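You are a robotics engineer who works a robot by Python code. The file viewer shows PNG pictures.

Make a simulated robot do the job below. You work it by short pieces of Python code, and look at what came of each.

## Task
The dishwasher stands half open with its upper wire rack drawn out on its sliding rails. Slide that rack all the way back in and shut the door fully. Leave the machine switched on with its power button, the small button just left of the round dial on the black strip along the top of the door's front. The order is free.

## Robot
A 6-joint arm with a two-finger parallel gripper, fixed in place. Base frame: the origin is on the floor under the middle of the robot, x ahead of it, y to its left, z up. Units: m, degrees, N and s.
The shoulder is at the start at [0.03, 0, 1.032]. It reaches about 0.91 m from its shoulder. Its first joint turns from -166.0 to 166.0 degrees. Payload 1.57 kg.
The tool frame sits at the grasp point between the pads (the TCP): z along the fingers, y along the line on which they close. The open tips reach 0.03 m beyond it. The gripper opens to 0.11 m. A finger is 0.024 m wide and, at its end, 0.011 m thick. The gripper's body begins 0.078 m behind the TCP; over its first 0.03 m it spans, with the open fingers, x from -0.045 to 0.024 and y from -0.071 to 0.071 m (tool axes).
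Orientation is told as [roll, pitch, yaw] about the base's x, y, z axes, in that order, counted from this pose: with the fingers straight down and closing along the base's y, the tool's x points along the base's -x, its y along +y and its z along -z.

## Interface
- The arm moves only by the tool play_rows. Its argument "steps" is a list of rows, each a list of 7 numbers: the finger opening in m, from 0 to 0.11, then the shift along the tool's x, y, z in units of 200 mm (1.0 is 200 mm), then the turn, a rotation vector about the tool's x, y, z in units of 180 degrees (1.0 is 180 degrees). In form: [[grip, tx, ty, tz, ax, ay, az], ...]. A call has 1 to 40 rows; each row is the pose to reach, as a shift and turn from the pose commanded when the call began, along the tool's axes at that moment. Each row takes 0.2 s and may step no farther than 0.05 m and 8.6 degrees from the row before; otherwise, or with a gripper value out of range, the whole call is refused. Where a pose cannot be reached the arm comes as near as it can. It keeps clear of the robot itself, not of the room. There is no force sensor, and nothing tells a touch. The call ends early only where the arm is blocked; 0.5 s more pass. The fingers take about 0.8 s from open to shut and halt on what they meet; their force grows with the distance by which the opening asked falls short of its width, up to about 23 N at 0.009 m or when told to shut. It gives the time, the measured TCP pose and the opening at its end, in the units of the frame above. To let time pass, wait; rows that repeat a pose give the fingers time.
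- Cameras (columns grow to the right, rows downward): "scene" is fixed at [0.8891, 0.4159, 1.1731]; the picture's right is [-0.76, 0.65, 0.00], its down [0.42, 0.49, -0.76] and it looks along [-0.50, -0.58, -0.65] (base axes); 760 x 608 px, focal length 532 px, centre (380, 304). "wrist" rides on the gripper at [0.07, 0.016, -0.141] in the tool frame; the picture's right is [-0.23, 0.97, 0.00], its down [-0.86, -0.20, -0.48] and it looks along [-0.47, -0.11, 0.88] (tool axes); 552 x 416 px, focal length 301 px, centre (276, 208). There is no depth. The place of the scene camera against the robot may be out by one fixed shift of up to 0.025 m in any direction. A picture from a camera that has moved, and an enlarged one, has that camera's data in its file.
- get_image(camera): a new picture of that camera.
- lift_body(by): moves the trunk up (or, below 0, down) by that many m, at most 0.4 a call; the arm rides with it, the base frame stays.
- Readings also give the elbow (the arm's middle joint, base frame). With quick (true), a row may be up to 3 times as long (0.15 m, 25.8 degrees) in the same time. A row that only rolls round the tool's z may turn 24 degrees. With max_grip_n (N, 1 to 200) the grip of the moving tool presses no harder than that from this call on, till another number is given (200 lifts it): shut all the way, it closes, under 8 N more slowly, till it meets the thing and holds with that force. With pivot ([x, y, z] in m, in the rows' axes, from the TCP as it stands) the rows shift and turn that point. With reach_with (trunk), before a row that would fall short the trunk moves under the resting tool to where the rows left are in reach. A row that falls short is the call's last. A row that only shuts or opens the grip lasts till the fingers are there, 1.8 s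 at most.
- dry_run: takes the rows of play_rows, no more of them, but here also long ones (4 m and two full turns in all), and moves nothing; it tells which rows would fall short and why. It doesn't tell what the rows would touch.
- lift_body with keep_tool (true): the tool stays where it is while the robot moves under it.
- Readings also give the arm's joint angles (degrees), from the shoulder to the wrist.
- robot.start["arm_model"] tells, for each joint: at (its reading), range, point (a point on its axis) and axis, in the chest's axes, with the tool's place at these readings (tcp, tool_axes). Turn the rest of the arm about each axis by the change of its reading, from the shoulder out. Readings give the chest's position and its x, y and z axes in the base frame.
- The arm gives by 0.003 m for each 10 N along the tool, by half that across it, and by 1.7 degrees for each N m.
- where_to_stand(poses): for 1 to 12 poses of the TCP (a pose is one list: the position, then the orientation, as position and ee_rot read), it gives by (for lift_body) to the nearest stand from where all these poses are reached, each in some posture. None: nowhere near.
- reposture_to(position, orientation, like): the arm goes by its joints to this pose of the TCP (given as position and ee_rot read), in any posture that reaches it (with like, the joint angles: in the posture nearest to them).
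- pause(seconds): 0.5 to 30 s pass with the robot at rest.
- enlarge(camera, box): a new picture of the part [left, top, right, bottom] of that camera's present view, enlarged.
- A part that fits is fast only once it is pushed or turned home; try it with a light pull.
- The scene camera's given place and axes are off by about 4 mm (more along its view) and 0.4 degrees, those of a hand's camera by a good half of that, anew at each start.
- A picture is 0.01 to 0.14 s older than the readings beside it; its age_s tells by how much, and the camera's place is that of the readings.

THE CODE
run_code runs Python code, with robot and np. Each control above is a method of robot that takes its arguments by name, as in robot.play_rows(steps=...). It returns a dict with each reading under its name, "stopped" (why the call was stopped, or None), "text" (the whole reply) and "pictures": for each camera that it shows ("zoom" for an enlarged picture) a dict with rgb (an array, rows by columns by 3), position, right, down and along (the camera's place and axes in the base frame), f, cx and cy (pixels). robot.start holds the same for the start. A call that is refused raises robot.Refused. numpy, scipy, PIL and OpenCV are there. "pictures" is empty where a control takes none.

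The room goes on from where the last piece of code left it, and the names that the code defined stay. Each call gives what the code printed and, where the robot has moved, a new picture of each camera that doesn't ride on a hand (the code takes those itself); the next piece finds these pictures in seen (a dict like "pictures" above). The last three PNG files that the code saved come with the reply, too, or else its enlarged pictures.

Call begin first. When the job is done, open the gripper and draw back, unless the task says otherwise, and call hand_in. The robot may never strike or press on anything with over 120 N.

Request:
begin()

```text
The code runs in /workdir/runs/start0.
time_s: 0.0
position: [0.4503, 0.1997, 0.9024]
ee_rot: [0.0, 0.0, 0.0]
gripper_width: 0.1098
joint angles: [-25.5, 28.5, 0.0, 100.4, -16.0, 59.8, 9.5]
elbow: [0.2066, 0.0853, 1.3186]
trunk travel left (down, up): [-0.025, 0.565]
chest position: [-0.0008, 0.0, 1.0318]
chest axes: [[1.0, -0.0004, 0.0], [0.0004, 1.0, 0.0], [0.0, 0.0, 1.0]]
at 0 s; pictures: scene
```

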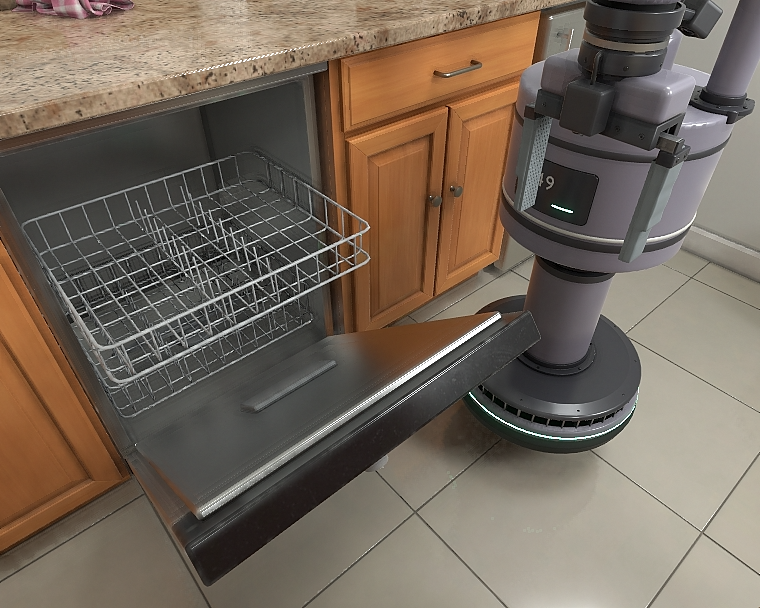

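```python
import json
from PIL import Image
def show(d):
    for k,v in d.items():
        if k=='pictures':
            for c,p in v.items():
                print(c,{a:(b if a!='rgb' else b.shape) for a,b in p.items()})
        else: print(k,':',v)
show(robot.start)
r=robot.get_image(camera='wrist')
show(r)
Image.fromarray(r['pictures']['wrist']['rgb']).save('w0.png')
Image.fromarray(robot.start['pictures']['scene']['rgb']).resize((1520,1216),Image.LANCZOS).save('s0.png')
```

```text
stopped : None
text : time_s: 0.0
position: [0.4503, 0.1997, 0.9024]
ee_rot: [0.0, 0.0, 0.0]
gripper_width: 0.1098
joint angles: [-25.5, 28.5, 0.0, 100.4, -16.0, 59.8, 9.5]
elbow: [0.2066, 0.0853, 1.3186]
trunk travel left (down, up): [-0.025, 0.565]
chest position: [-0.0008, 0.0, 1.0318]
chest axes: [[1.0, -0.0004, 0.0], [0.0004, 1.0, 0.0], [0.0, 0.0, 1.0]]
time_s : 0.0
position : [0.4503, 0.1997, 0.9024]
ee_rot : [0.0, 0.0, 0.0]
gripper_width : 0.1098
joint angles : [-25.5, 28.5, 0.0, 100.4, -16.0, 59.8, 9.5]
elbow : [0.2066, 0.0853, 1.3186]
trunk travel left (down, up) : [-0.025, 0.565]
chest position : [-0.0008, 0.0, 1.0318]
chest axes : [[1.0, -0.0004, 0.0], [0.0004, 1.0, 0.0], [0.0, 0.0, 1.0]]
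scene {'position': array([0.8891, 0.4159, 1.1731]), 'right': array([-0.7592,  0.6508,  0.    ]), 'down': array([ 0.4207,  0.4908, -0.763 ]), 'along': array([-0.4966, -0.5793, -0.6464]), 'f': 532.4, 'cx': 380.0, 'cy': 304.0, 'age_s': 0.051, 'rgb': (608, 760, 3)}
wrist {'position': array([0.38  , 0.2157, 1.0436]), 'right': array([ 0.2282,  0.9736, -0.0013]), 'down': array([ 0.8548, -0.1998,  0.479 ]), 'along': array([ 0.466 , -0.1105, -0.8778]), 'f': 300.8, 'cx': 276.0, 'cy': 208.0, 'age_s': 0.03, 'rgb': (416, 552, 3)}
arm_model : {'at': [-25.46, 28.51, 0.0, 100.38, -16.04, 59.76, 9.47], 'range': [[-164.0, 164.0], [-84.0, 118.0], [0.0, 0.0], [2.0, 147.0], [-164.0, 164.0], [-164.0, 164.0], [-172.0, 172.0]], 'point': [[0.03, 0.0, -0.1619], [0.03, 0.0, 0.0], [0.0744, 0.0211, 0.0905], [0.2069, 0.0842, 0.2841], [0.2988, 0.128, 0.2489], [0.4502, 0.2001, 0.1137], [0.4502, 0.2001, 0.0437]], 'axis': [[0.0, 0.0, -1.0], [-0.4299, 0.9029, 0.0], [0.0, 0.0, 0.0], [-0.4299, 0.9029, 0.0], [0.7027, 0.3346, -0.6278], [-0.1419, 0.8541, -0.5003], [0.0001, -0.0001, -1.0]], 'slides': [False, False, False, False, False, False, False], 'tcp': [0.4502, 0.2001, -0.1293], 'tool_axes': [[-1.0, 0.0006, -0.0001], [0.0006, 1.0, -0.0001], [0.0001, -0.0001, -1.0]]}
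stopped : None
text : taken
taken : 
wrist {'position': array([0.38  , 0.2157, 1.0436]), 'right': array([ 0.2282,  0.9736, -0.0013]), 'down': array([ 0.8548, -0.1998,  0.479 ]), 'along': array([ 0.466 , -0.1105, -0.8778]), 'f': 300.8, 'cx': 276.0, 'cy': 208.0, 'age_s': 0.03, 'rgb': (416, 552, 3)}
at 0 s; pictures: w0.png, s0.png
```

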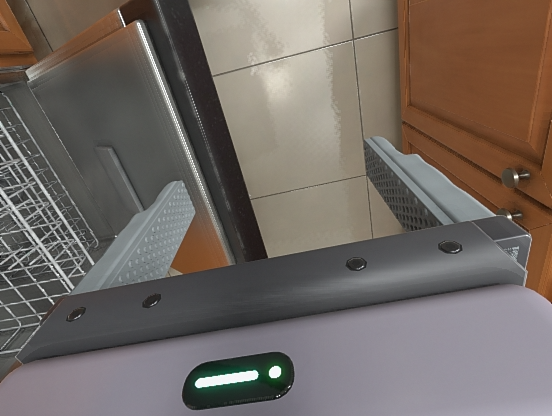

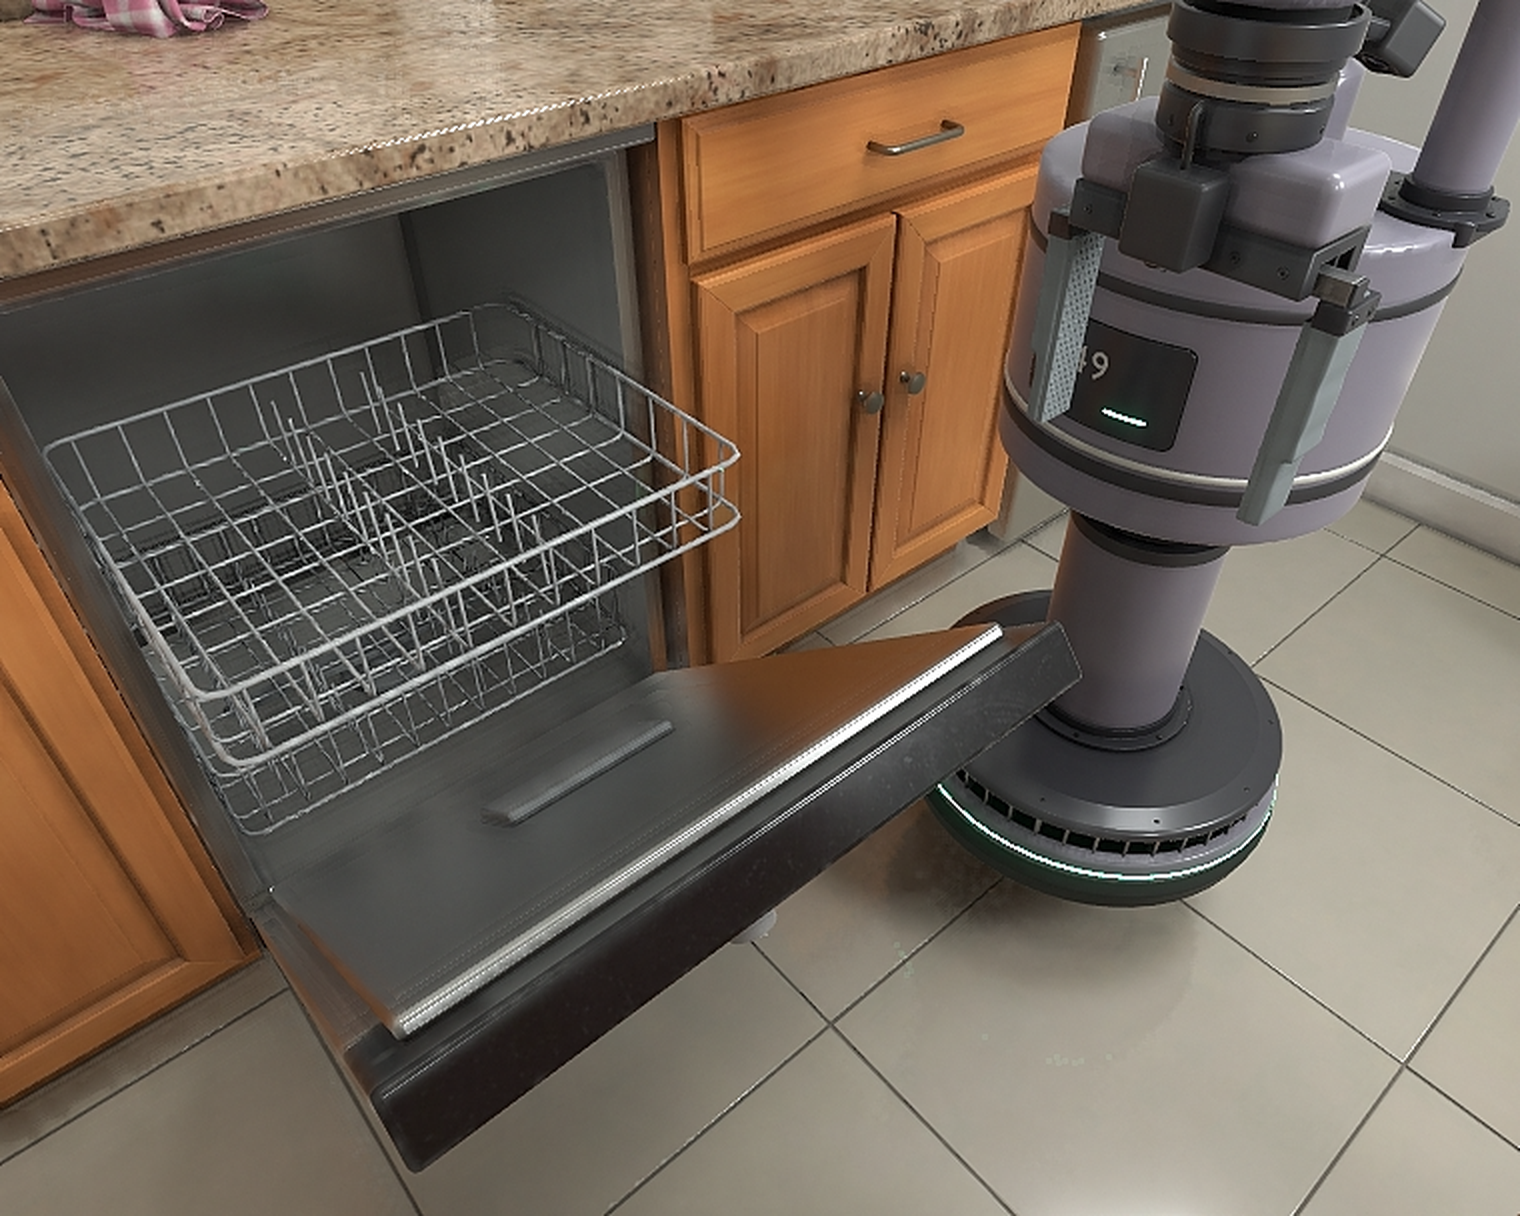

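```python
from scipy.spatial.transform import Rotation as Rot
S0=robot.start['pictures']['scene']; W0=r['pictures']['wrist']
def ray(p,u,v):
    d=np.array(p['along'])+np.array(p['right'])*(u-p['cx'])/p['f']+np.array(p['down'])*(v-p['cy'])/p['f']
    return np.array(p['position']),d/np.linalg.norm(d)
def hit(p,u,v,ax,val):
    o,d=ray(p,u,v); t=(val-o[ax])/d[ax]; return o+t*d
def proj(p,X):
    d=np.array(X)-p['position']; z=d@p['along']
    return np.array([p['cx']+p['f']*(d@p['right'])/z,p['cy']+p['f']*(d@p['down'])/z])
def tri(obs):
    A=np.zeros((3,3));b=np.zeros(3)
    for p,u,v in obs:
        o,d=ray(p,u,v);M=np.eye(3)-np.outer(d,d);A+=M;b+=M@o
    X=np.linalg.solve(A,b)
    return X,[np.round(proj(p,X)-[u,v],1) for p,u,v in obs]
np.set_printoptions(precision=4,suppress=True)
print('floor',hit(S0,416,512,2,0),hit(S0,702,533,2,0),hit(S0,630,335,2,0),hit(S0,410,316,2,0),hit(S0,0,583,2,0),hit(S0,141,494,2,0))
for z in (0.87,0.9,0.92): print('counter',z,hit(S0,0,113,2,z),hit(S0,500,3,2,z))
print('door far corner',tri([(S0,187,548),(W0,150,0)]))
print(tri([(S0,199,517),(W0,140,20)]))
print(tri([(S0,246,408),(W0,98,147)]))
print(tri([(S0,135,447),(W0,27,82)]))
for z in (0.55,0.6,0.65,0.7):
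    print(z,'door top',hit(S0,187,548,2,z),hit(S0,530,312,2,z),'rack',hit(S0,105,349,2,z),hit(S0,368,228,2,z),hit(S0,22,225,2,z),hit(S0,253,152,2,z))
```

```text
floor [ 0.4127 -0.0108  0.    ] [-0.0435  0.4465  0.    ] [-0.518  -0.0003  0.    ] [-0.0476 -0.5238  0.    ] [ 1.1871 -0.4661  0.    ] [ 0.8819 -0.4732  0.    ]
counter 0.87 [ 0.8032 -0.5763  0.87  ] [-0.3874 -0.585   0.87  ]
counter 0.9 [ 0.8117 -0.4781  0.9   ] [-0.261 -0.486  0.9  ]
counter 0.92 [ 0.8173 -0.4126  0.92  ] [-0.1768 -0.4199  0.92  ]
door far corner (array([0.7001, 0.5332, 1.6293]), [array([-242.2,  488.6]), array([-160.8, -161. ])])
(array([0.657 , 0.3812, 1.2729]), [array([ 1336.1, -1647.4]), array([-608.6, -853.9])])
(array([ 0.5576, -0.5046,  0.0025]), [array([6.8, 6.5]), array([-6.3,  4.3])])
(array([0.7321, 1.6699, 2.7581]), [array([-52.6,  67. ]), array([-50.3, -40.6])])
0.55 door top [0.8712 0.0466 0.55  ] [0.2221 0.0479 0.55  ] rack [ 0.8287 -0.3501  0.55  ] [ 0.2636 -0.3539  0.55  ] [ 0.8324 -0.8576  0.55  ] [ 0.2558 -0.8558  0.55  ]
0.6 door top [0.8727 0.0763 0.6   ] [0.2757 0.0774 0.6   ] rack [ 0.8336 -0.2887  0.6   ] [ 0.3138 -0.2921  0.6   ] [ 0.8369 -0.7554  0.6   ] [ 0.3066 -0.7538  0.6   ]
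0.65 door top [0.8741 0.1059 0.65  ] [0.3292 0.1069 0.65  ] rack [ 0.8384 -0.2272  0.65  ] [ 0.364  -0.2304  0.65  ] [ 0.8415 -0.6532  0.65  ] [ 0.3574 -0.6517  0.65  ]
0.7 door top [0.8755 0.1355 0.7   ] [0.3827 0.1365 0.7   ] rack [ 0.8433 -0.1657  0.7   ] [ 0.4142 -0.1686  0.7   ] [ 0.846 -0.551  0.7  ] [ 0.4082 -0.5497  0.7   ]
at 0 s; pictures: none, as the robot has not moved
```

```python
print(tri([(S0,499,315),(W0,140,22)]))
print(tri([(S0,335,362),(W0,105,148)]))
print(tri([(S0,328,336),(W0,27,82)]))
z=robot.enlarge(camera='scene',box=[300,280,560,488])
Image.fromarray(z['pictures']['zoom']['rgb']).save('z1.png')
z=robot.enlarge(camera='wrist',box=[0,0,276,208])
Image.fromarray(z['pictures']['zoom']['rgb']).save('z2.png')
print({a:(b if a!='rgb' else b.shape) for a,b in z['pictures']['zoom'].items()})
```

```text
(array([0.3177, 0.0507, 0.5978]), [array([1.4, 0.9]), array([-1.8,  1.2])])
(array([ 0.4872, -0.1879,  0.4147]), [array([ 0., -0.]), array([-0.,  0.])])
(array([ 0.3151, -0.465 ,  0.1712]), [array([1.2, 1.4]), array([-2. ,  0.9])])
{'position': array([0.38  , 0.2157, 1.0436]), 'right': array([ 0.2282,  0.9736, -0.0013]), 'down': array([ 0.8548, -0.1998,  0.479 ]), 'along': array([ 0.466 , -0.1105, -0.8778]), 'f': 601.6, 'cx': 552.0, 'cy': 416.0, 'age_s': 0.03, 'rgb': (416, 552, 3)}
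at 0 s; pictures: z1.png, z2.png
```

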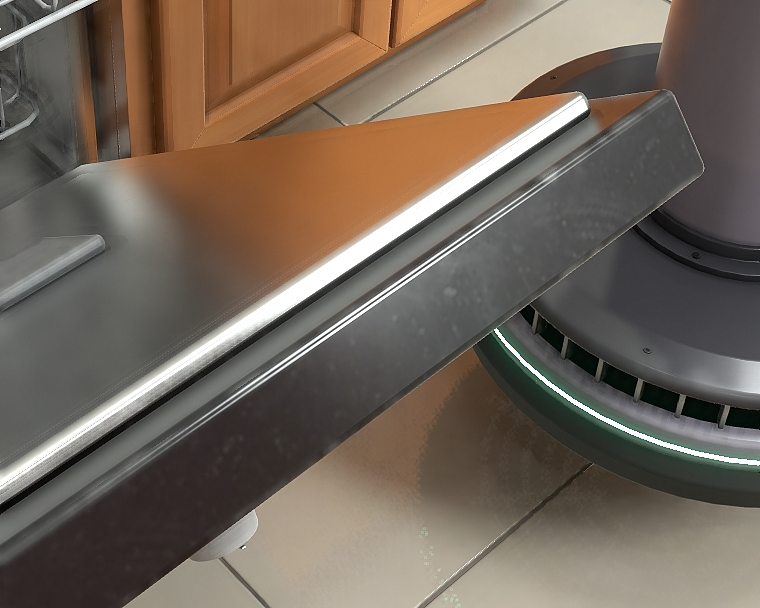

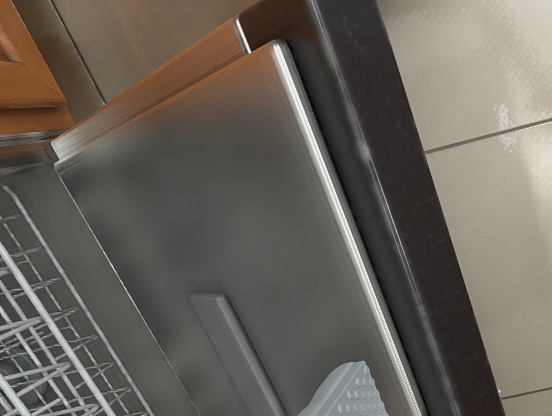

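```python
from scipy.spatial.transform import Slerp
R0=np.diag([-1.,1,-1])
def R_of(e): return Rot.from_euler('xyz',e,degrees=True).as_matrix()@R0
def e_of(R): return Rot.from_matrix(R@R0.T).as_euler('xyz',degrees=True)
st={'p':np.array(robot.start['position']),'R':R_of(robot.start['ee_rot']),'g':0.11}
def upd(o):
    st['p']=np.array(o['position']);st['R']=R_of(o['ee_rot']);st['o']=o
    print('t',o['time_s'],'pos',o['position'],'rot',o['ee_rot'],'w',o['gripper_width'],'q',o['joint angles'],'elb',o['elbow'],'chest',o['chest position'],'stopped',o['stopped'])
def Rtool(z,xhint):
    z=np.array(z,float);z/=np.linalg.norm(z);x=np.array(xhint,float);x-=z*(x@z);x/=np.linalg.norm(x)
    return np.column_stack([x,np.cross(z,x),z])
def interp(wps,step=0.03,ang=6,p=None,R=None):
    p=st['p'] if p is None else p;R=st['R'] if R is None else R;out=[]
    for (p2,R2) in wps:
        p2=np.array(p2,float);R2=R if R2 is None else R2
        rv=Rot.from_matrix(R.T@R2).as_rotvec()
        n=max(1,int(np.ceil(np.linalg.norm(p2-p)/step)),int(np.ceil(np.degrees(np.linalg.norm(rv))/ang)))
        for i in range(1,n+1): out.append((p+(p2-p)*i/n,R@Rot.from_rotvec(rv*i/n).as_matrix()))
        p,R=p2,R2
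    return out
def rows(poses,g):
    return [[float(g)]+list(map(float,st['R'].T@(p-st['p'])/0.2))+list(map(float,Rot.from_matrix(st['R'].T@R).as_rotvec()/np.pi)) for p,R in poses]
def play(poses,g=None,**kw):
    if g is not None: st['g']=g
    for i in range(0,len(poses),40):
        o=robot.play_rows(steps=rows(poses[i:i+40],st['g']),**kw);upd(o)
        if o['stopped']: print(o['text']);break
    return o
def go(wps,g=None,step=0.03,ang=6,**kw): return play(interp(wps,step,ang),g,**kw)
def dry(wps):
    ps=interp(wps,0.05,8)
    if len(ps)>40: ps=[ps[int(i)] for i in np.linspace(0,len(ps)-1,40)]
    o=robot.dry_run(steps=rows(ps,st['g']));print(len(ps),o['text'])
def snap(name,cam='wrist',box=None,scale=2):
    if box is None: p=robot.get_image(camera=cam)['pictures'][cam]
    else: p=robot.enlarge(camera=cam,box=box)['pictures']['zoom']
    im=Image.fromarray(p['rgb'])
    if scale!=1: im=im.resize((im.width*scale,im.height*scale),Image.LANCZOS)
    im.save(name+'.png');return p
# cabinets on the left
print(hit(W0,404,150,2,0),hit(W0,400,20,2,0))
for nm,R in [('a',R_of([0,0,-90])),('b',R_of([-30,0,0])),('c',R_of([0,-30,-90]))]:
    print(nm,R[:,2],R[:,0]);dry([([0.5,0.05,0.9],R)])
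```

```text
[0.8082 0.5837 0.    ] [0.4029 0.5841 0.    ]
a [ 0.  0. -1.] [-0.  1.  0.]
12 every row is in reach
b [ 0.    -0.5   -0.866] [-1.  0.  0.]
4 every row is in reach
c [ 0.    -0.5   -0.866] [-0.     0.866 -0.5  ]
12 every row is in reach
at 0 s; pictures: scene
```

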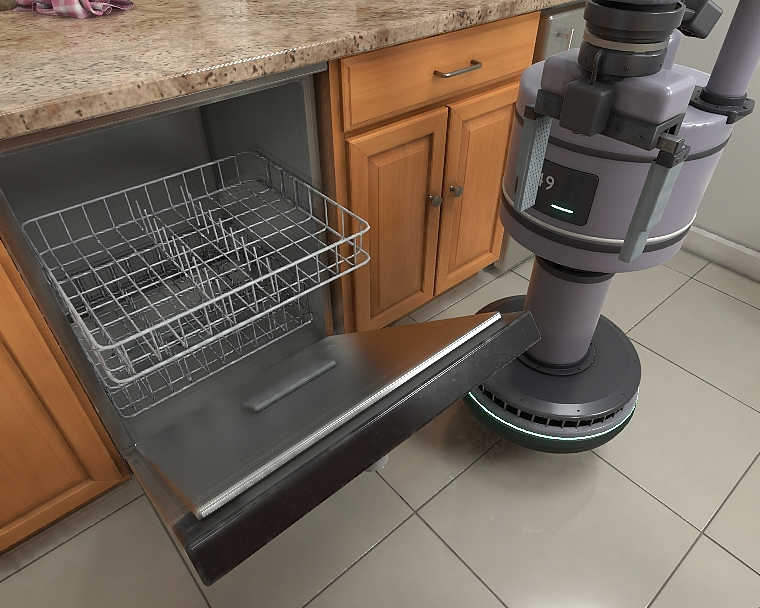

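```python
def Rdw(tilt,yaw=0,roll=0):
    # fingers toward -y, tilt deg below horizontal, yaw toward +x, camera on top for roll 0
    t=np.radians(tilt);a=np.radians(yaw)
    h=np.array([np.sin(a),-np.cos(a),0]);z=h*np.cos(t)+np.array([0,0,-np.sin(t)]);x=h*np.sin(t)+np.array([0,0,np.cos(t)])
    return Rtool(z,x)@Rot.from_euler('z',roll,degrees=True).as_matrix()
dry([([0.55,-0.05,0.83],Rdw(25))])
print(e_of(Rdw(25)))
dry([([0.55,-0.05,0.83],Rdw(25,0,90))])
dry([([0.55,-0.05,0.83],Rdw(25,0,-90))])
print(Rdw(25,0,90)[:,0])
```

```text
14 every row is in reach
[-0. 65. 90.]
9 every row is in reach
23 every row is in reach
[-1. -0.  0.]
at 0 s; pictures: scene
```

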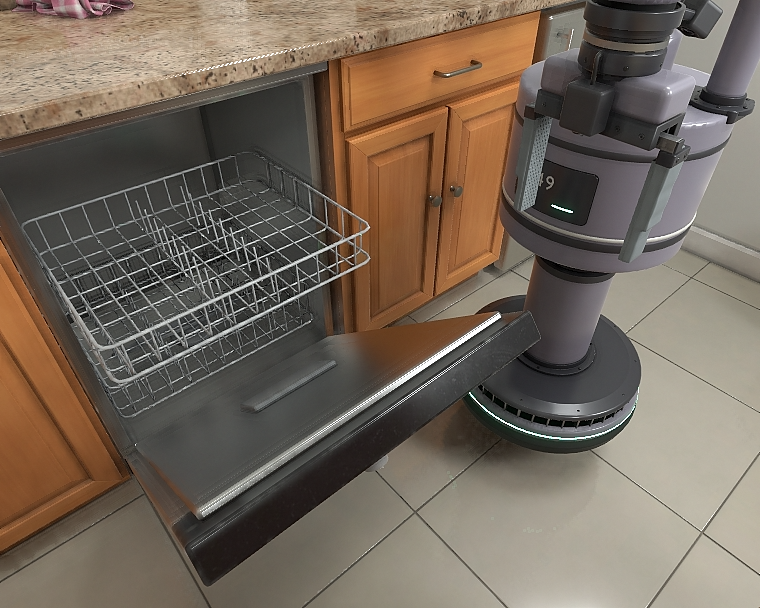

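```python
go([([0.55,-0.08,0.82],Rdw(25))])
W1=snap('w1')
```

```text
t 4.1 pos [0.5497, -0.0798, 0.8199] rot [-0.3, 64.9, 89.6] w 0.1098 q [-15.2, 62.8, 0.0, 80.8, -91.2, 93.8, -63.8] elb [0.3413, 0.0853, 1.1565] chest [-0.001, 0.0, 1.0318] stopped None
at 4 s; pictures: scene, w1.png
```

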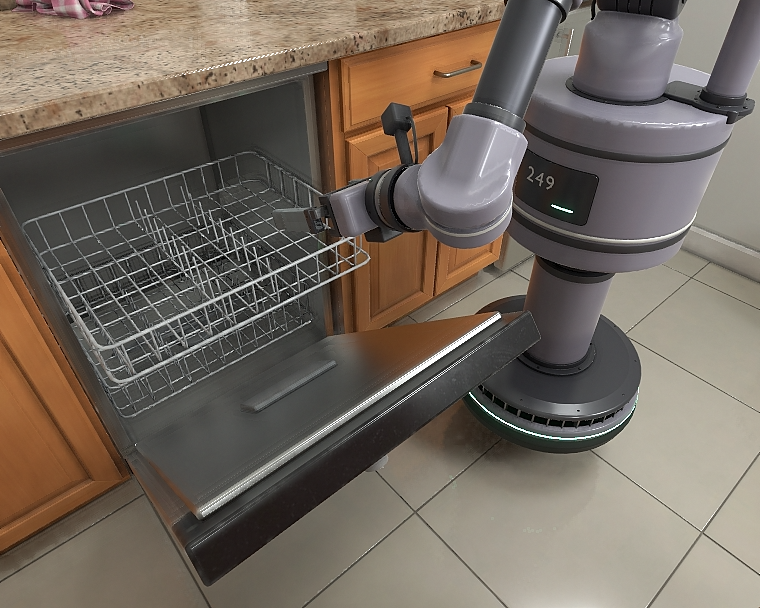

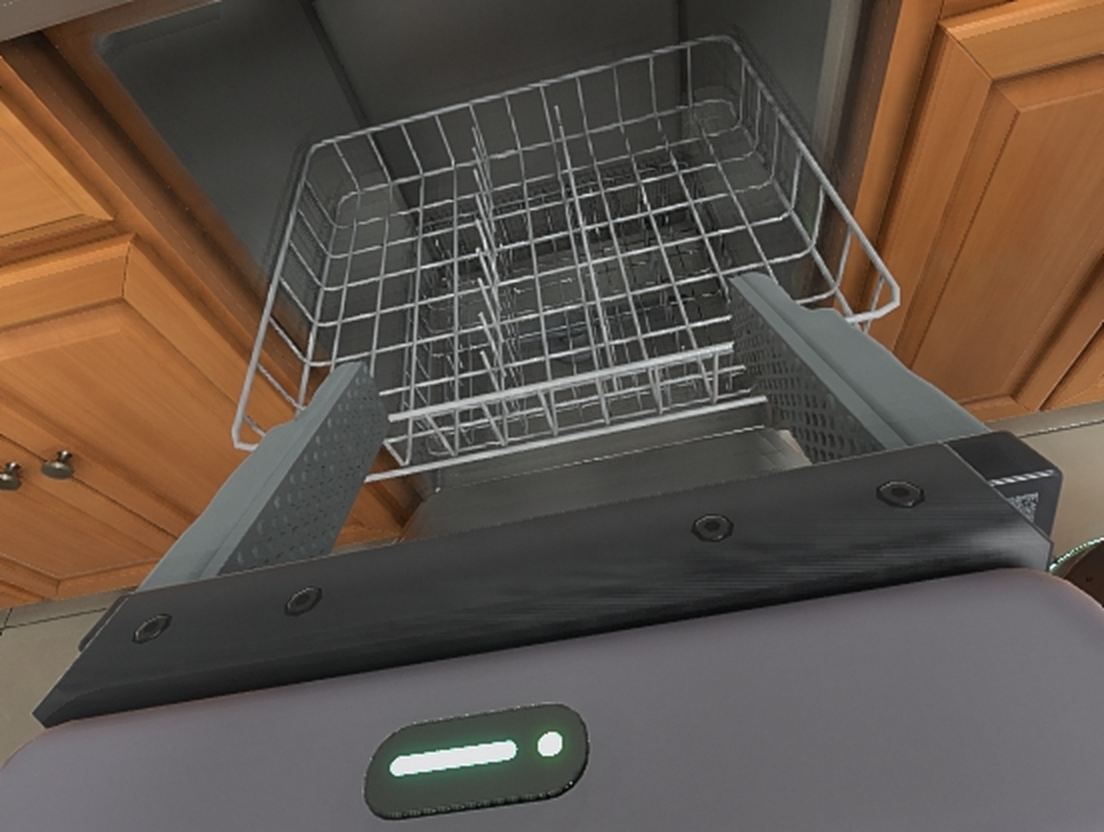

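```python
print(tri([(S0,368,228),(W1,449,151)]))
print(tri([(S0,103,349),(W1,119,223)]))
print(tri([(S0,247,152),(W1,360,19)]))
print(tri([(S0,24,223),(W1,156,74)]))
print(tri([(S0,136,201),(W1,237,64)]))
print(tri([(S0,182,187),(W1,278,54)]))
go([([0.52,-0.13,0.72],Rdw(15))])
W2=snap('w2')
Z2=snap('z2',box=[140,90,416,298])
```

```text
(array([ 0.3453, -0.2491,  0.6327]), [array([1.5, 0.3]), array([-2.1, -1. ])])
(array([ 0.8352, -0.2766,  0.6041]), [array([2.8, 2.9]), array([-2. , -3.1])])
(array([ 0.3225, -0.7525,  0.5957]), [array([0.9, 3.6]), array([ 0.1, -4.3])])
(array([ 0.8341, -0.7205,  0.6103]), [array([2. , 4.2]), array([-1.3, -3.7])])
(array([ 0.6291, -0.6809,  0.6018]), [array([1.5, 3.5]), array([-0.8, -3.6])])
(array([ 0.531 , -0.6663,  0.607 ]), [array([1.3, 3.4]), array([-0.6, -3.7])])
t 5.4 pos [0.519, -0.1303, 0.7209] rot [0.5, 75.0, 90.7] w 0.1098 q [-12.0, 79.0, 0.0, 78.3, -102.8, 96.8, -52.0] elb [0.3652, 0.0685, 1.0626] chest [-0.0008, -0.0001, 1.0318] stopped None
at 5 s; pictures: scene, w2.png, z2.png
```

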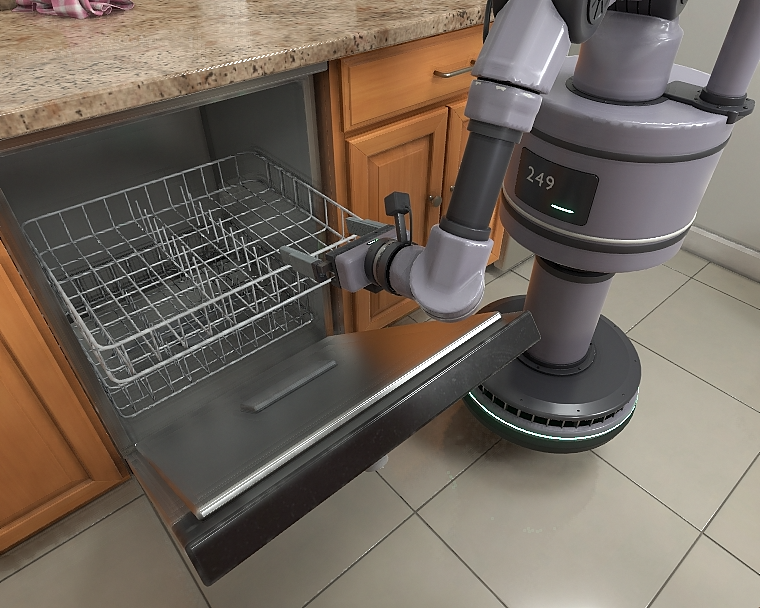

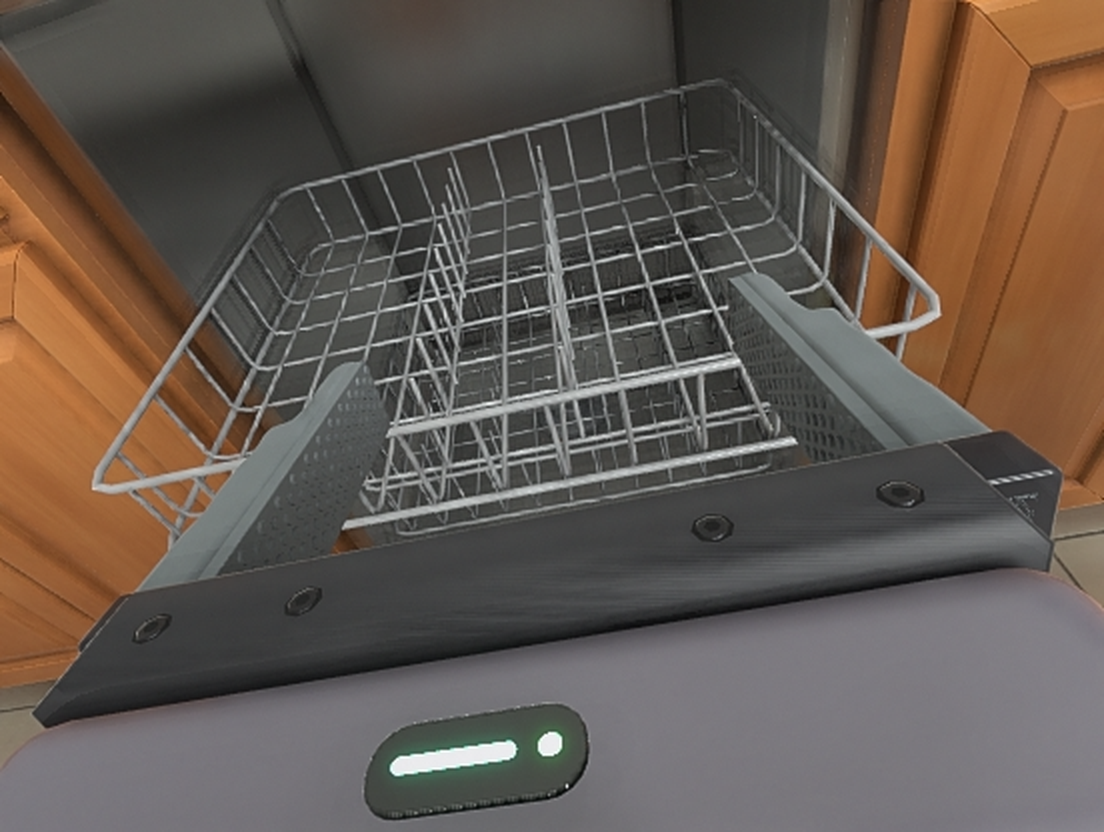

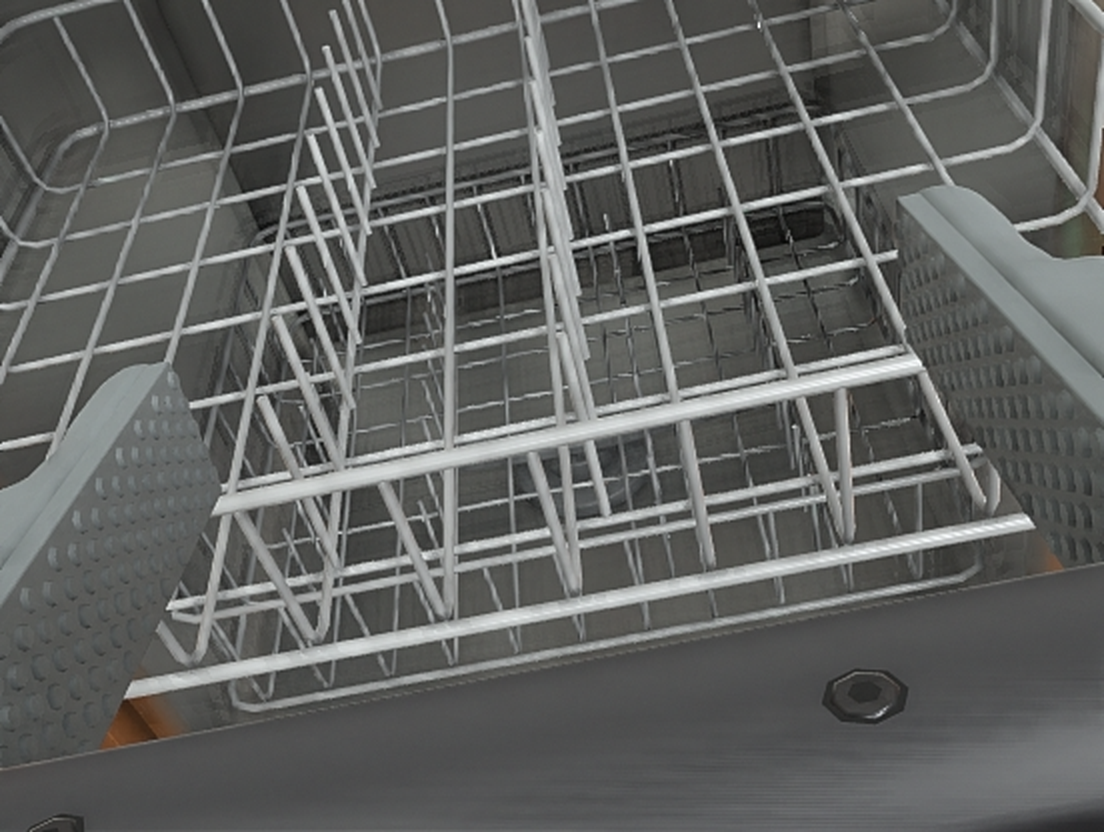

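```python
def T(*obs): 
    X,res=tri([(p,u/s,v/s) for p,u,v,s in obs]);print(X,res);return X
a=T((W1,897,303,2),(W2,938,313,2))
b=T((W1,237,446,2),(W2,97,488,2))
c=T((W1,474,128,2),(W2,449,168,2))
d=T((W1,556,107,2),(W2,538,147,2))
for X,uv in ((a,(368,228)),(b,(103,346)),(c,(136,201)),(d,(182,187))): print(proj(S0,X),uv)
for y in (-0.24,-0.25,-0.26,-0.27,-0.28):
    print(y,hit(W1,390/2,418/2,1,y),hit(W1,733/2,347/2,1,y),hit(W2,390/2,431/2,1,y),hit(W2,740/2,361/2,1,y),hit(S0,240,290,1,y))
    print('   low',hit(W1,365/2,480/2,1,y),hit(W1,765/2,400/2,1,y),hit(W2,345/2,525/2,1,y),hit(W2,795/2,441/2,1,y))
```

```text
[ 0.3249 -0.2747  0.5993] [array([-0.5, -0. ]), array([0.7, 0. ])]
[ 0.8419 -0.2808  0.5915] [array([ 0.1, -0.3]), array([-0.2,  0.4])]
[ 0.6283 -0.6673  0.5997] [array([-0.1,  0.2]), array([ 0.2, -0.1])]
[ 0.5313 -0.672   0.5967] [array([-0.1,  0.1]), array([ 0.1, -0.1])]
[369.293  233.8593] (368, 228)
[103.1672 358.3256] (103, 346)
[140.6586 207.7298] (136, 201)
[183.2179 193.6642] (182, 187)
-0.24 [ 0.6879 -0.24    0.6336] [ 0.4507 -0.24    0.6311] [ 0.6204 -0.24    0.6255] [ 0.4405 -0.24    0.6247] [ 0.6244 -0.24    0.6349]
   low [ 0.7396 -0.24    0.5651] [ 0.4249 -0.24    0.5633] [ 0.6775 -0.24    0.5588] [ 0.4106 -0.24    0.5586]
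-0.25 [ 0.6939 -0.25    0.6216] [ 0.4475 -0.25    0.6191] [ 0.6256 -0.25    0.6168] [ 0.4377 -0.25    0.6159] [ 0.6204 -0.25    0.6267]
   low [ 0.7475 -0.25    0.5505] [ 0.4207 -0.25    0.5486] [ 0.6852 -0.25    0.5471] [ 0.4065 -0.25    0.5468]
-0.26 [ 0.6999 -0.26    0.6097] [ 0.4443 -0.26    0.607 ] [ 0.6308 -0.26    0.608 ] [ 0.435  -0.26    0.6071] [ 0.6164 -0.26    0.6185]
   low [ 0.7555 -0.26    0.5359] [ 0.4166 -0.26    0.5339] [ 0.6929 -0.26    0.5353] [ 0.4024 -0.26    0.5351]
-0.27 [ 0.7058 -0.27    0.5977] [ 0.4412 -0.27    0.595 ] [ 0.636  -0.27    0.5992] [ 0.4322 -0.27    0.5983] [ 0.6123 -0.27    0.6103]
   low [ 0.7634 -0.27    0.5213] [ 0.4124 -0.27    0.5193] [ 0.7006 -0.27    0.5236] [ 0.3984 -0.27    0.5234]
-0.28 [ 0.7118 -0.28    0.5858] [ 0.438  -0.28    0.5829] [ 0.6412 -0.28    0.5905] [ 0.4295 -0.28    0.5895] [ 0.6083 -0.28    0.6021]
   low [ 0.7714 -0.28    0.5067] [ 0.4083 -0.28    0.5046] [ 0.7084 -0.28    0.5119] [ 0.3943 -0.28    0.5117]
at 5 s; pictures: none, as the robot has not moved
```

```python
go([([0.50,-0.24,0.69],Rdw(45))])
W3=snap('w3')
```

```text
t 7.1 pos [0.4995, -0.2408, 0.6889] rot [-0.3, 45.3, 89.7] w 0.1098 q [8.3, 65.1, 0.0, 93.9, -91.7, 53.6, -43.5] elb [0.3525, -0.0419, 1.1449] chest [-0.0008, 0.0002, 1.0318] stopped None
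at 7 s; pictures: scene, w3.png
```

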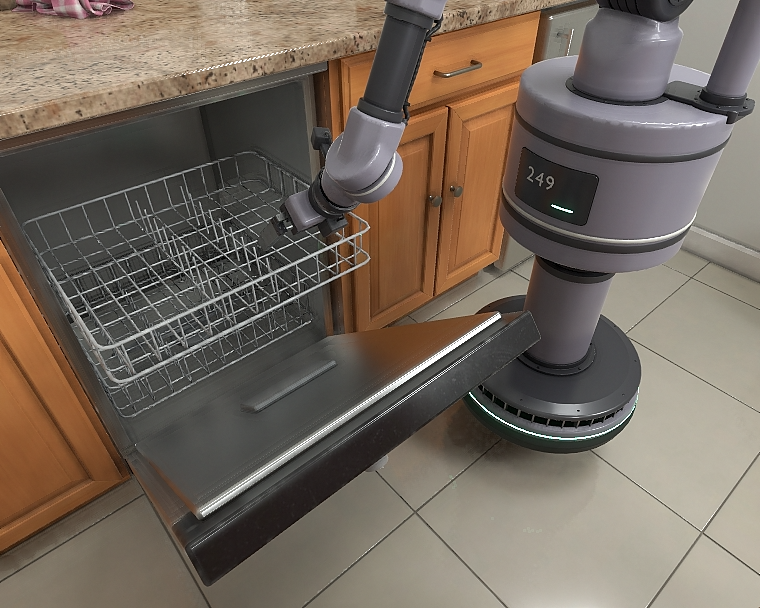

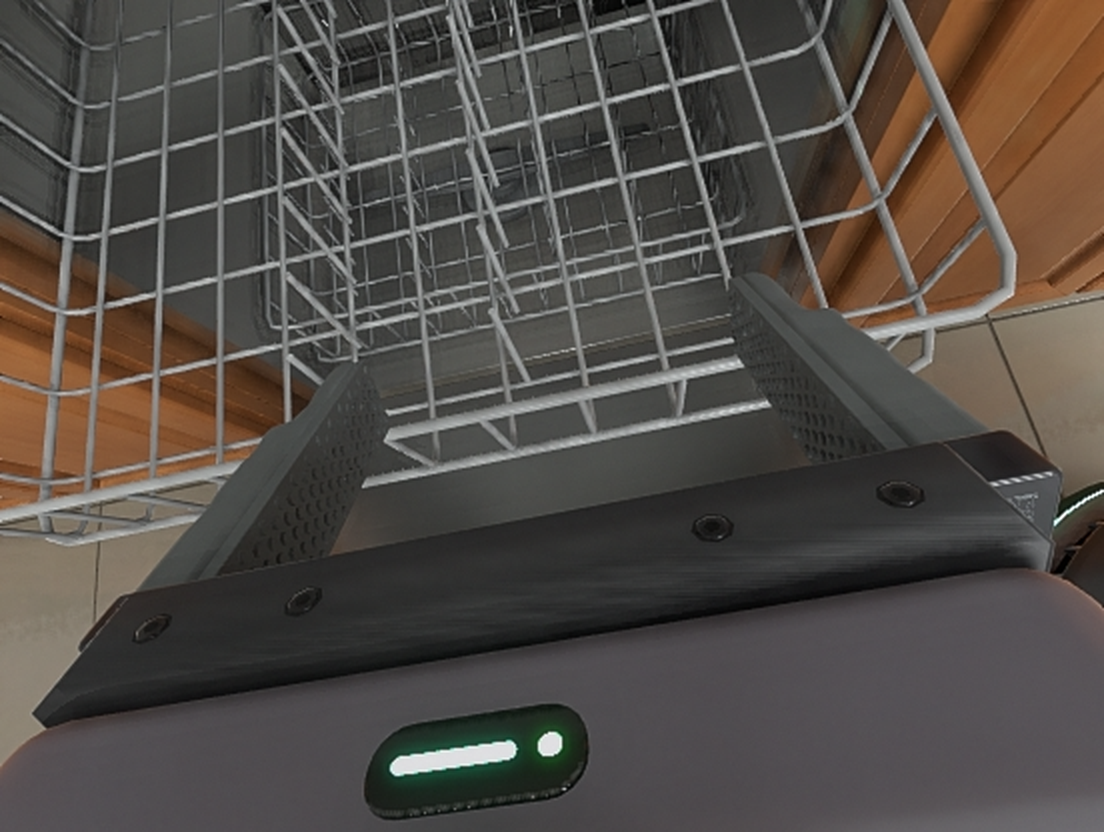

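```python
def xline(obs,x=0.5):
    # line parallel to x seen in several views: each obs (p,(u1,v1),(u2,v2),s)
    A=[];b=[]
    for p,a1,a2,s in obs:
        o,d1=ray(p,a1[0]/s,a1[1]/s);o,d2=ray(p,a2[0]/s,a2[1]/s);n=np.cross(d1,d2);n/=np.linalg.norm(n)
        A.append(n[1:]);b.append(n@o-n[0]*x)
    A=np.array(A);b=np.array(b);yz=np.linalg.lstsq(A,b,rcond=None)[0];print(yz,A@yz-b);return yz
rim=xline([(W1,(390,418),(733,347),2),(W2,(390,431),(740,361),2),(W3,(387,436),(742,363),2)])
low=xline([(W1,(365,480),(765,400),2),(W2,(345,525),(795,441),2),(W3,(363,484),(770,403),2)])
for u,v in ((390,441),(482,423),(584,403),(685,383)): print(hit(W3,u/2,v/2,1,rim[0]))
for u,v in ((238,508),(383,482),(533,450),(686,420),(842,390)): print(hit(Z2,u/2,v/2,1,rim[0]))
# lower rack front
print(tri([(S0,311,318+5),(W3,752/2,222/2)]))
print(tri([(S0,124,416+6),(W3,310/2,362/2)]))
for x in (0.5,0.47,0.45):
  for tl in (25,):
    print(x,tl);dry([([x,-0.22,0.62],Rdw(tl)),([x,-0.55,0.61],Rdw(tl))])
```

```text
[-0.2731  0.5944] [-0.0016  0.0011  0.0005]
[-0.2737  0.5173] [-0.0016  0.0012  0.0004]
[ 0.5874 -0.2731  0.5889]
[ 0.5444 -0.2731  0.5873]
[ 0.4979 -0.2731  0.5857]
[ 0.453  -0.2731  0.5844]
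[ 0.6335 -0.2731  0.5928]
[ 0.5888 -0.2731  0.5915]
[ 0.5431 -0.2731  0.5921]
[ 0.498  -0.2731  0.5917]
[ 0.4533 -0.2731  0.5911]
(array([ 0.2447, -0.6663,  0.0432]), [array([0.7, 0. ]), array([-0.7, -0.3])])
(array([ 0.8438, -0.5213,  0.1989]), [array([-0.4, -0.3]), array([0.4, 0.3])])
0.5 25
10 every row is in reach
0.47 25
10 every row is in reach
0.45 25
10 every row is in reach
at 7 s; pictures: scene
```

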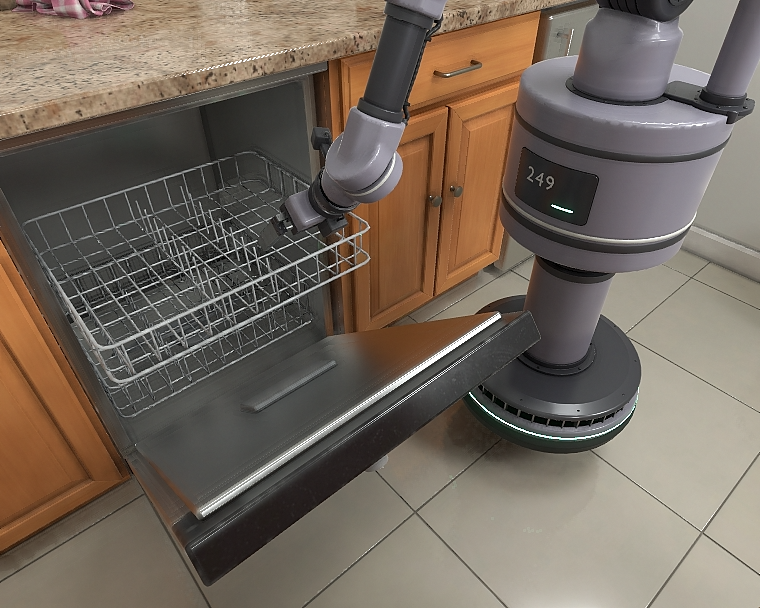

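```python
go([([0.498,-0.20,0.66],Rdw(25))],g=0.0)
go([([0.498,-0.22,0.605],Rdw(25))],step=0.02)
W4=snap('w4')
snap('z4',cam='scene',box=[220,190,420,350],scale=1);
```

```text
t 8.4 pos [0.4987, -0.1979, 0.6618] rot [0.7, 64.7, 90.6] w 0.0 q [-2.7, 79.6, 0.0, 83.8, -101.9, 78.8, -40.8] elb [0.3734, 0.015, 1.0585] chest [-0.0008, -0.0002, 1.0318] stopped None
t 9.5 pos [0.4975, -0.2216, 0.6048] rot [0.1, 65.2, 89.8] w 0.0 q [0.1, 89.1, 0.0, 74.2, -104.4, 78.4, -40.5] elb [0.3771, -0.0002, 0.9992] chest [-0.0009, 0.0001, 1.0318] stopped None
at 10 s; pictures: scene, w4.png, z4.png
```

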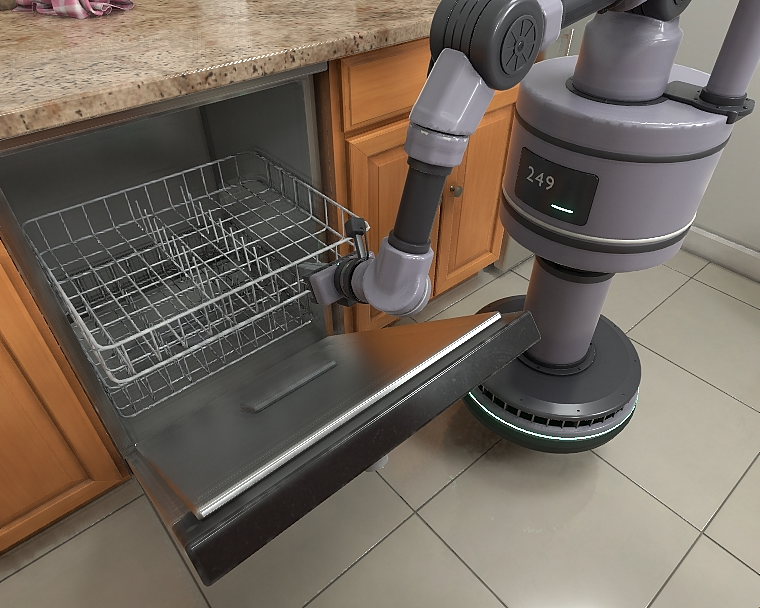

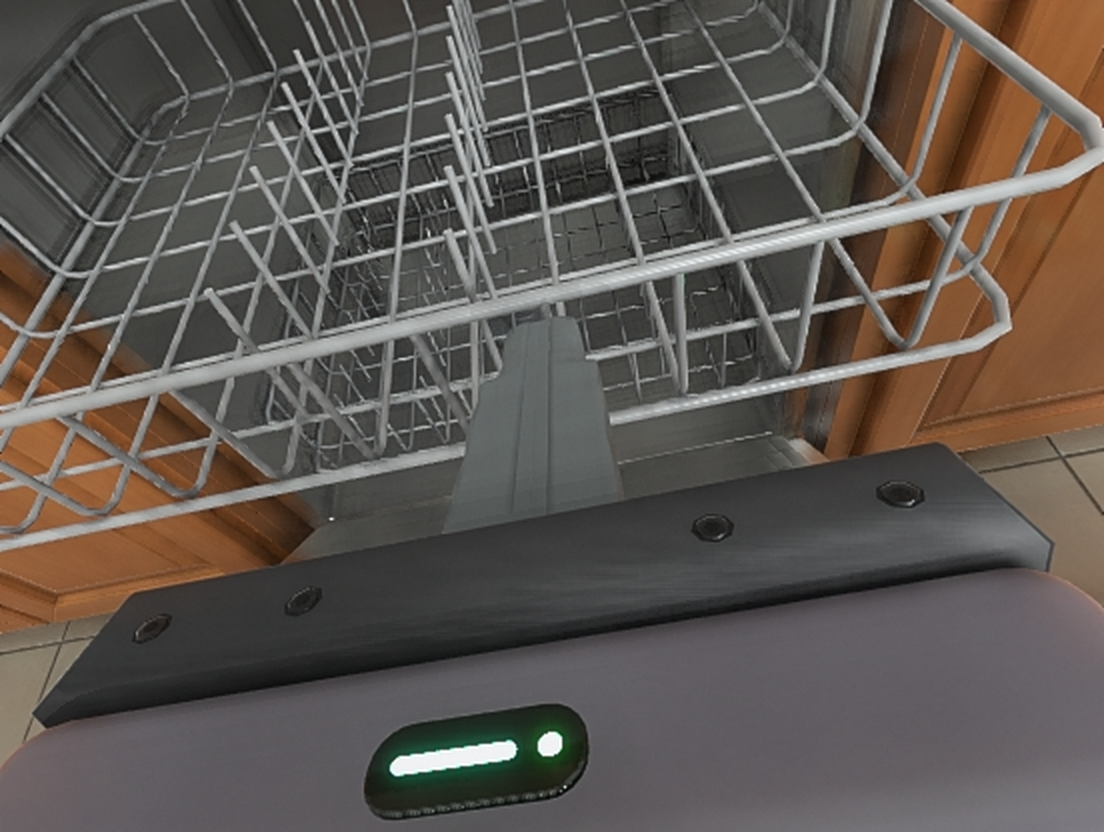

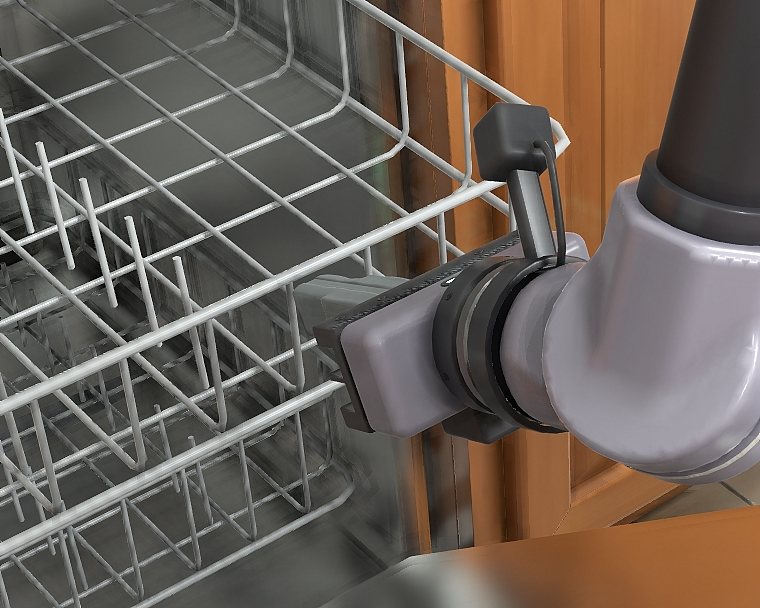

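```python
rim=xline([(W1,(390,418),(733,347),2),(W2,(390,431),(740,361),2),(W3,(387,436),(742,363),2),(W4,(200,373),(900,214),2)])
go([([0.498,-0.30,0.605],Rdw(25))],step=0.008)
W5=snap('w5')
snap('z4',cam='scene',box=[180,170,380,330],scale=1);
```

```text
[-0.2727  0.5952] [-0.0018  0.0008  0.0006  0.0005]
t 11.9 pos [0.5, -0.2997, 0.6056] rot [0.1, 65.1, 90.5] w 0.0 q [9.6, 89.7, 0.0, 72.3, -112.0, 74.6, -40.8] elb [0.3689, -0.0559, 0.9969] chest [-0.0007, 0.0001, 1.0318] stopped None
at 12 s; pictures: scene, w5.png, z4.png
```

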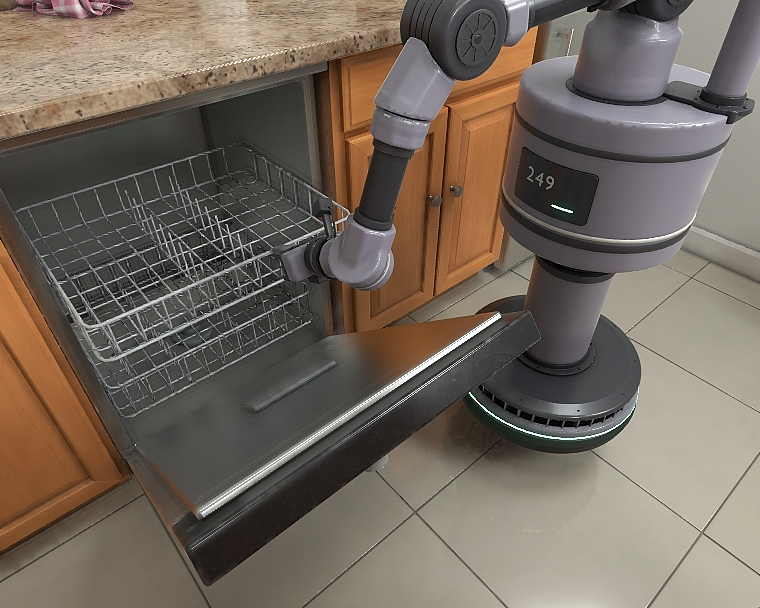

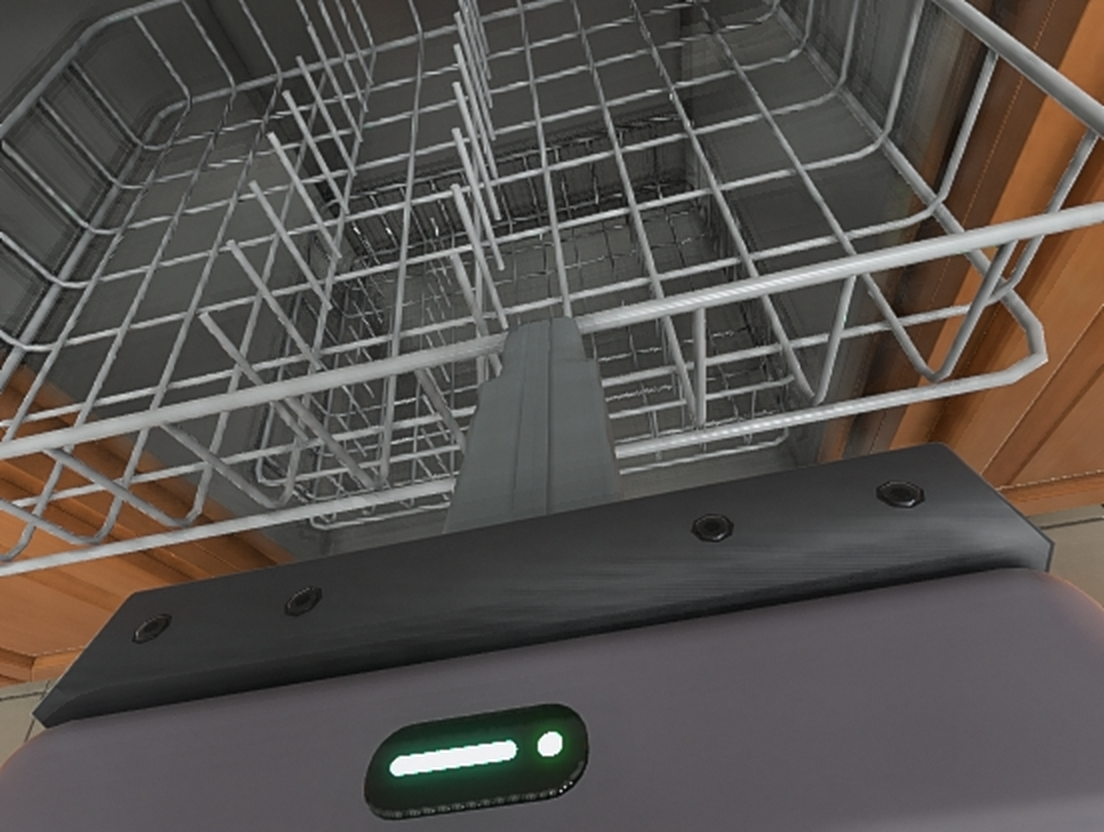

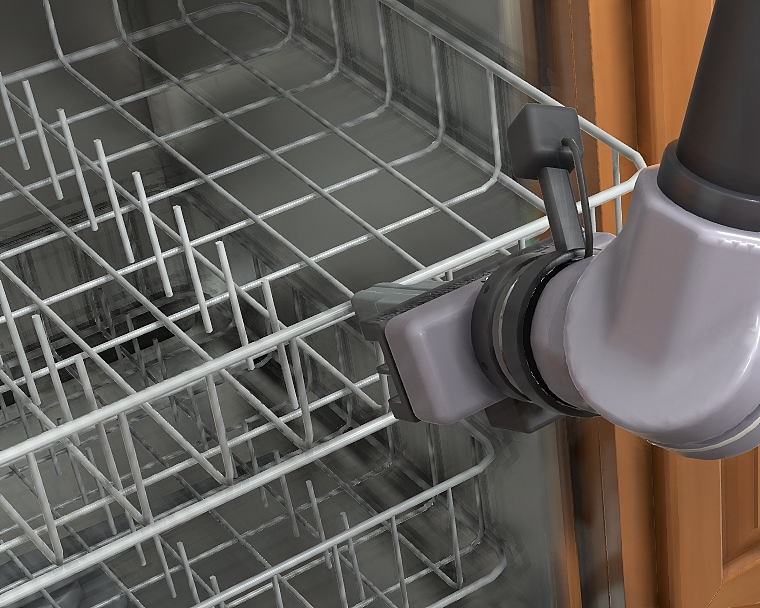

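```python
S1=dict(S0);S1['position']=S0['position']+np.array([0.003,0,-0.012])
print('tub back',tri([(S1,203,125),(W2,678/2,40/2)]),hit(S1,203,125,0,0.31),hit(W2,678/2,40/2,0,0.31))
print('rack back',hit(S1,247,152,2,0.595),hit(W2,720/2,82/2,2,0.595),hit(W2,500/2,136/2,2,0.595))
print('lower rack front',tri([(S1,311,320),(W5,787/2,440/2)]),tri([(S1,125,416),(W5,325/2,528/2)]))
go([([0.498,-0.42,0.605],Rdw(25))],step=0.01)
W6=snap('w6')
```

```text
tub back (array([ 0.309 , -1.0373,  0.571 ]), [array([-0. ,  0.1]), array([ 0.1, -0.2])]) [ 0.31   -1.0342  0.5726] [ 0.31   -1.0331  0.5717]
rack back [ 0.328  -0.7492  0.595 ] [ 0.3243 -0.7337  0.595 ] [ 0.5742 -0.7409  0.595 ]
lower rack front (array([ 0.3281, -0.5252,  0.1872]), [array([1.5, 0.1]), array([-2.1, -0.9])]) (array([ 0.8351, -0.5362,  0.1754]), [array([2.9, 2.1]), array([-2.1, -2.9])])
t 14.9 pos [0.496, -0.4189, 0.6036] rot [-0.2, 64.8, 89.8] w 0.0 q [23.1, 92.7, 0.0, 62.4, -118.3, 67.7, -45.7] elb [0.3443, -0.1351, 0.9776] chest [-0.0008, 0.0, 1.0318] stopped None
at 15 s; pictures: scene, w6.png
```

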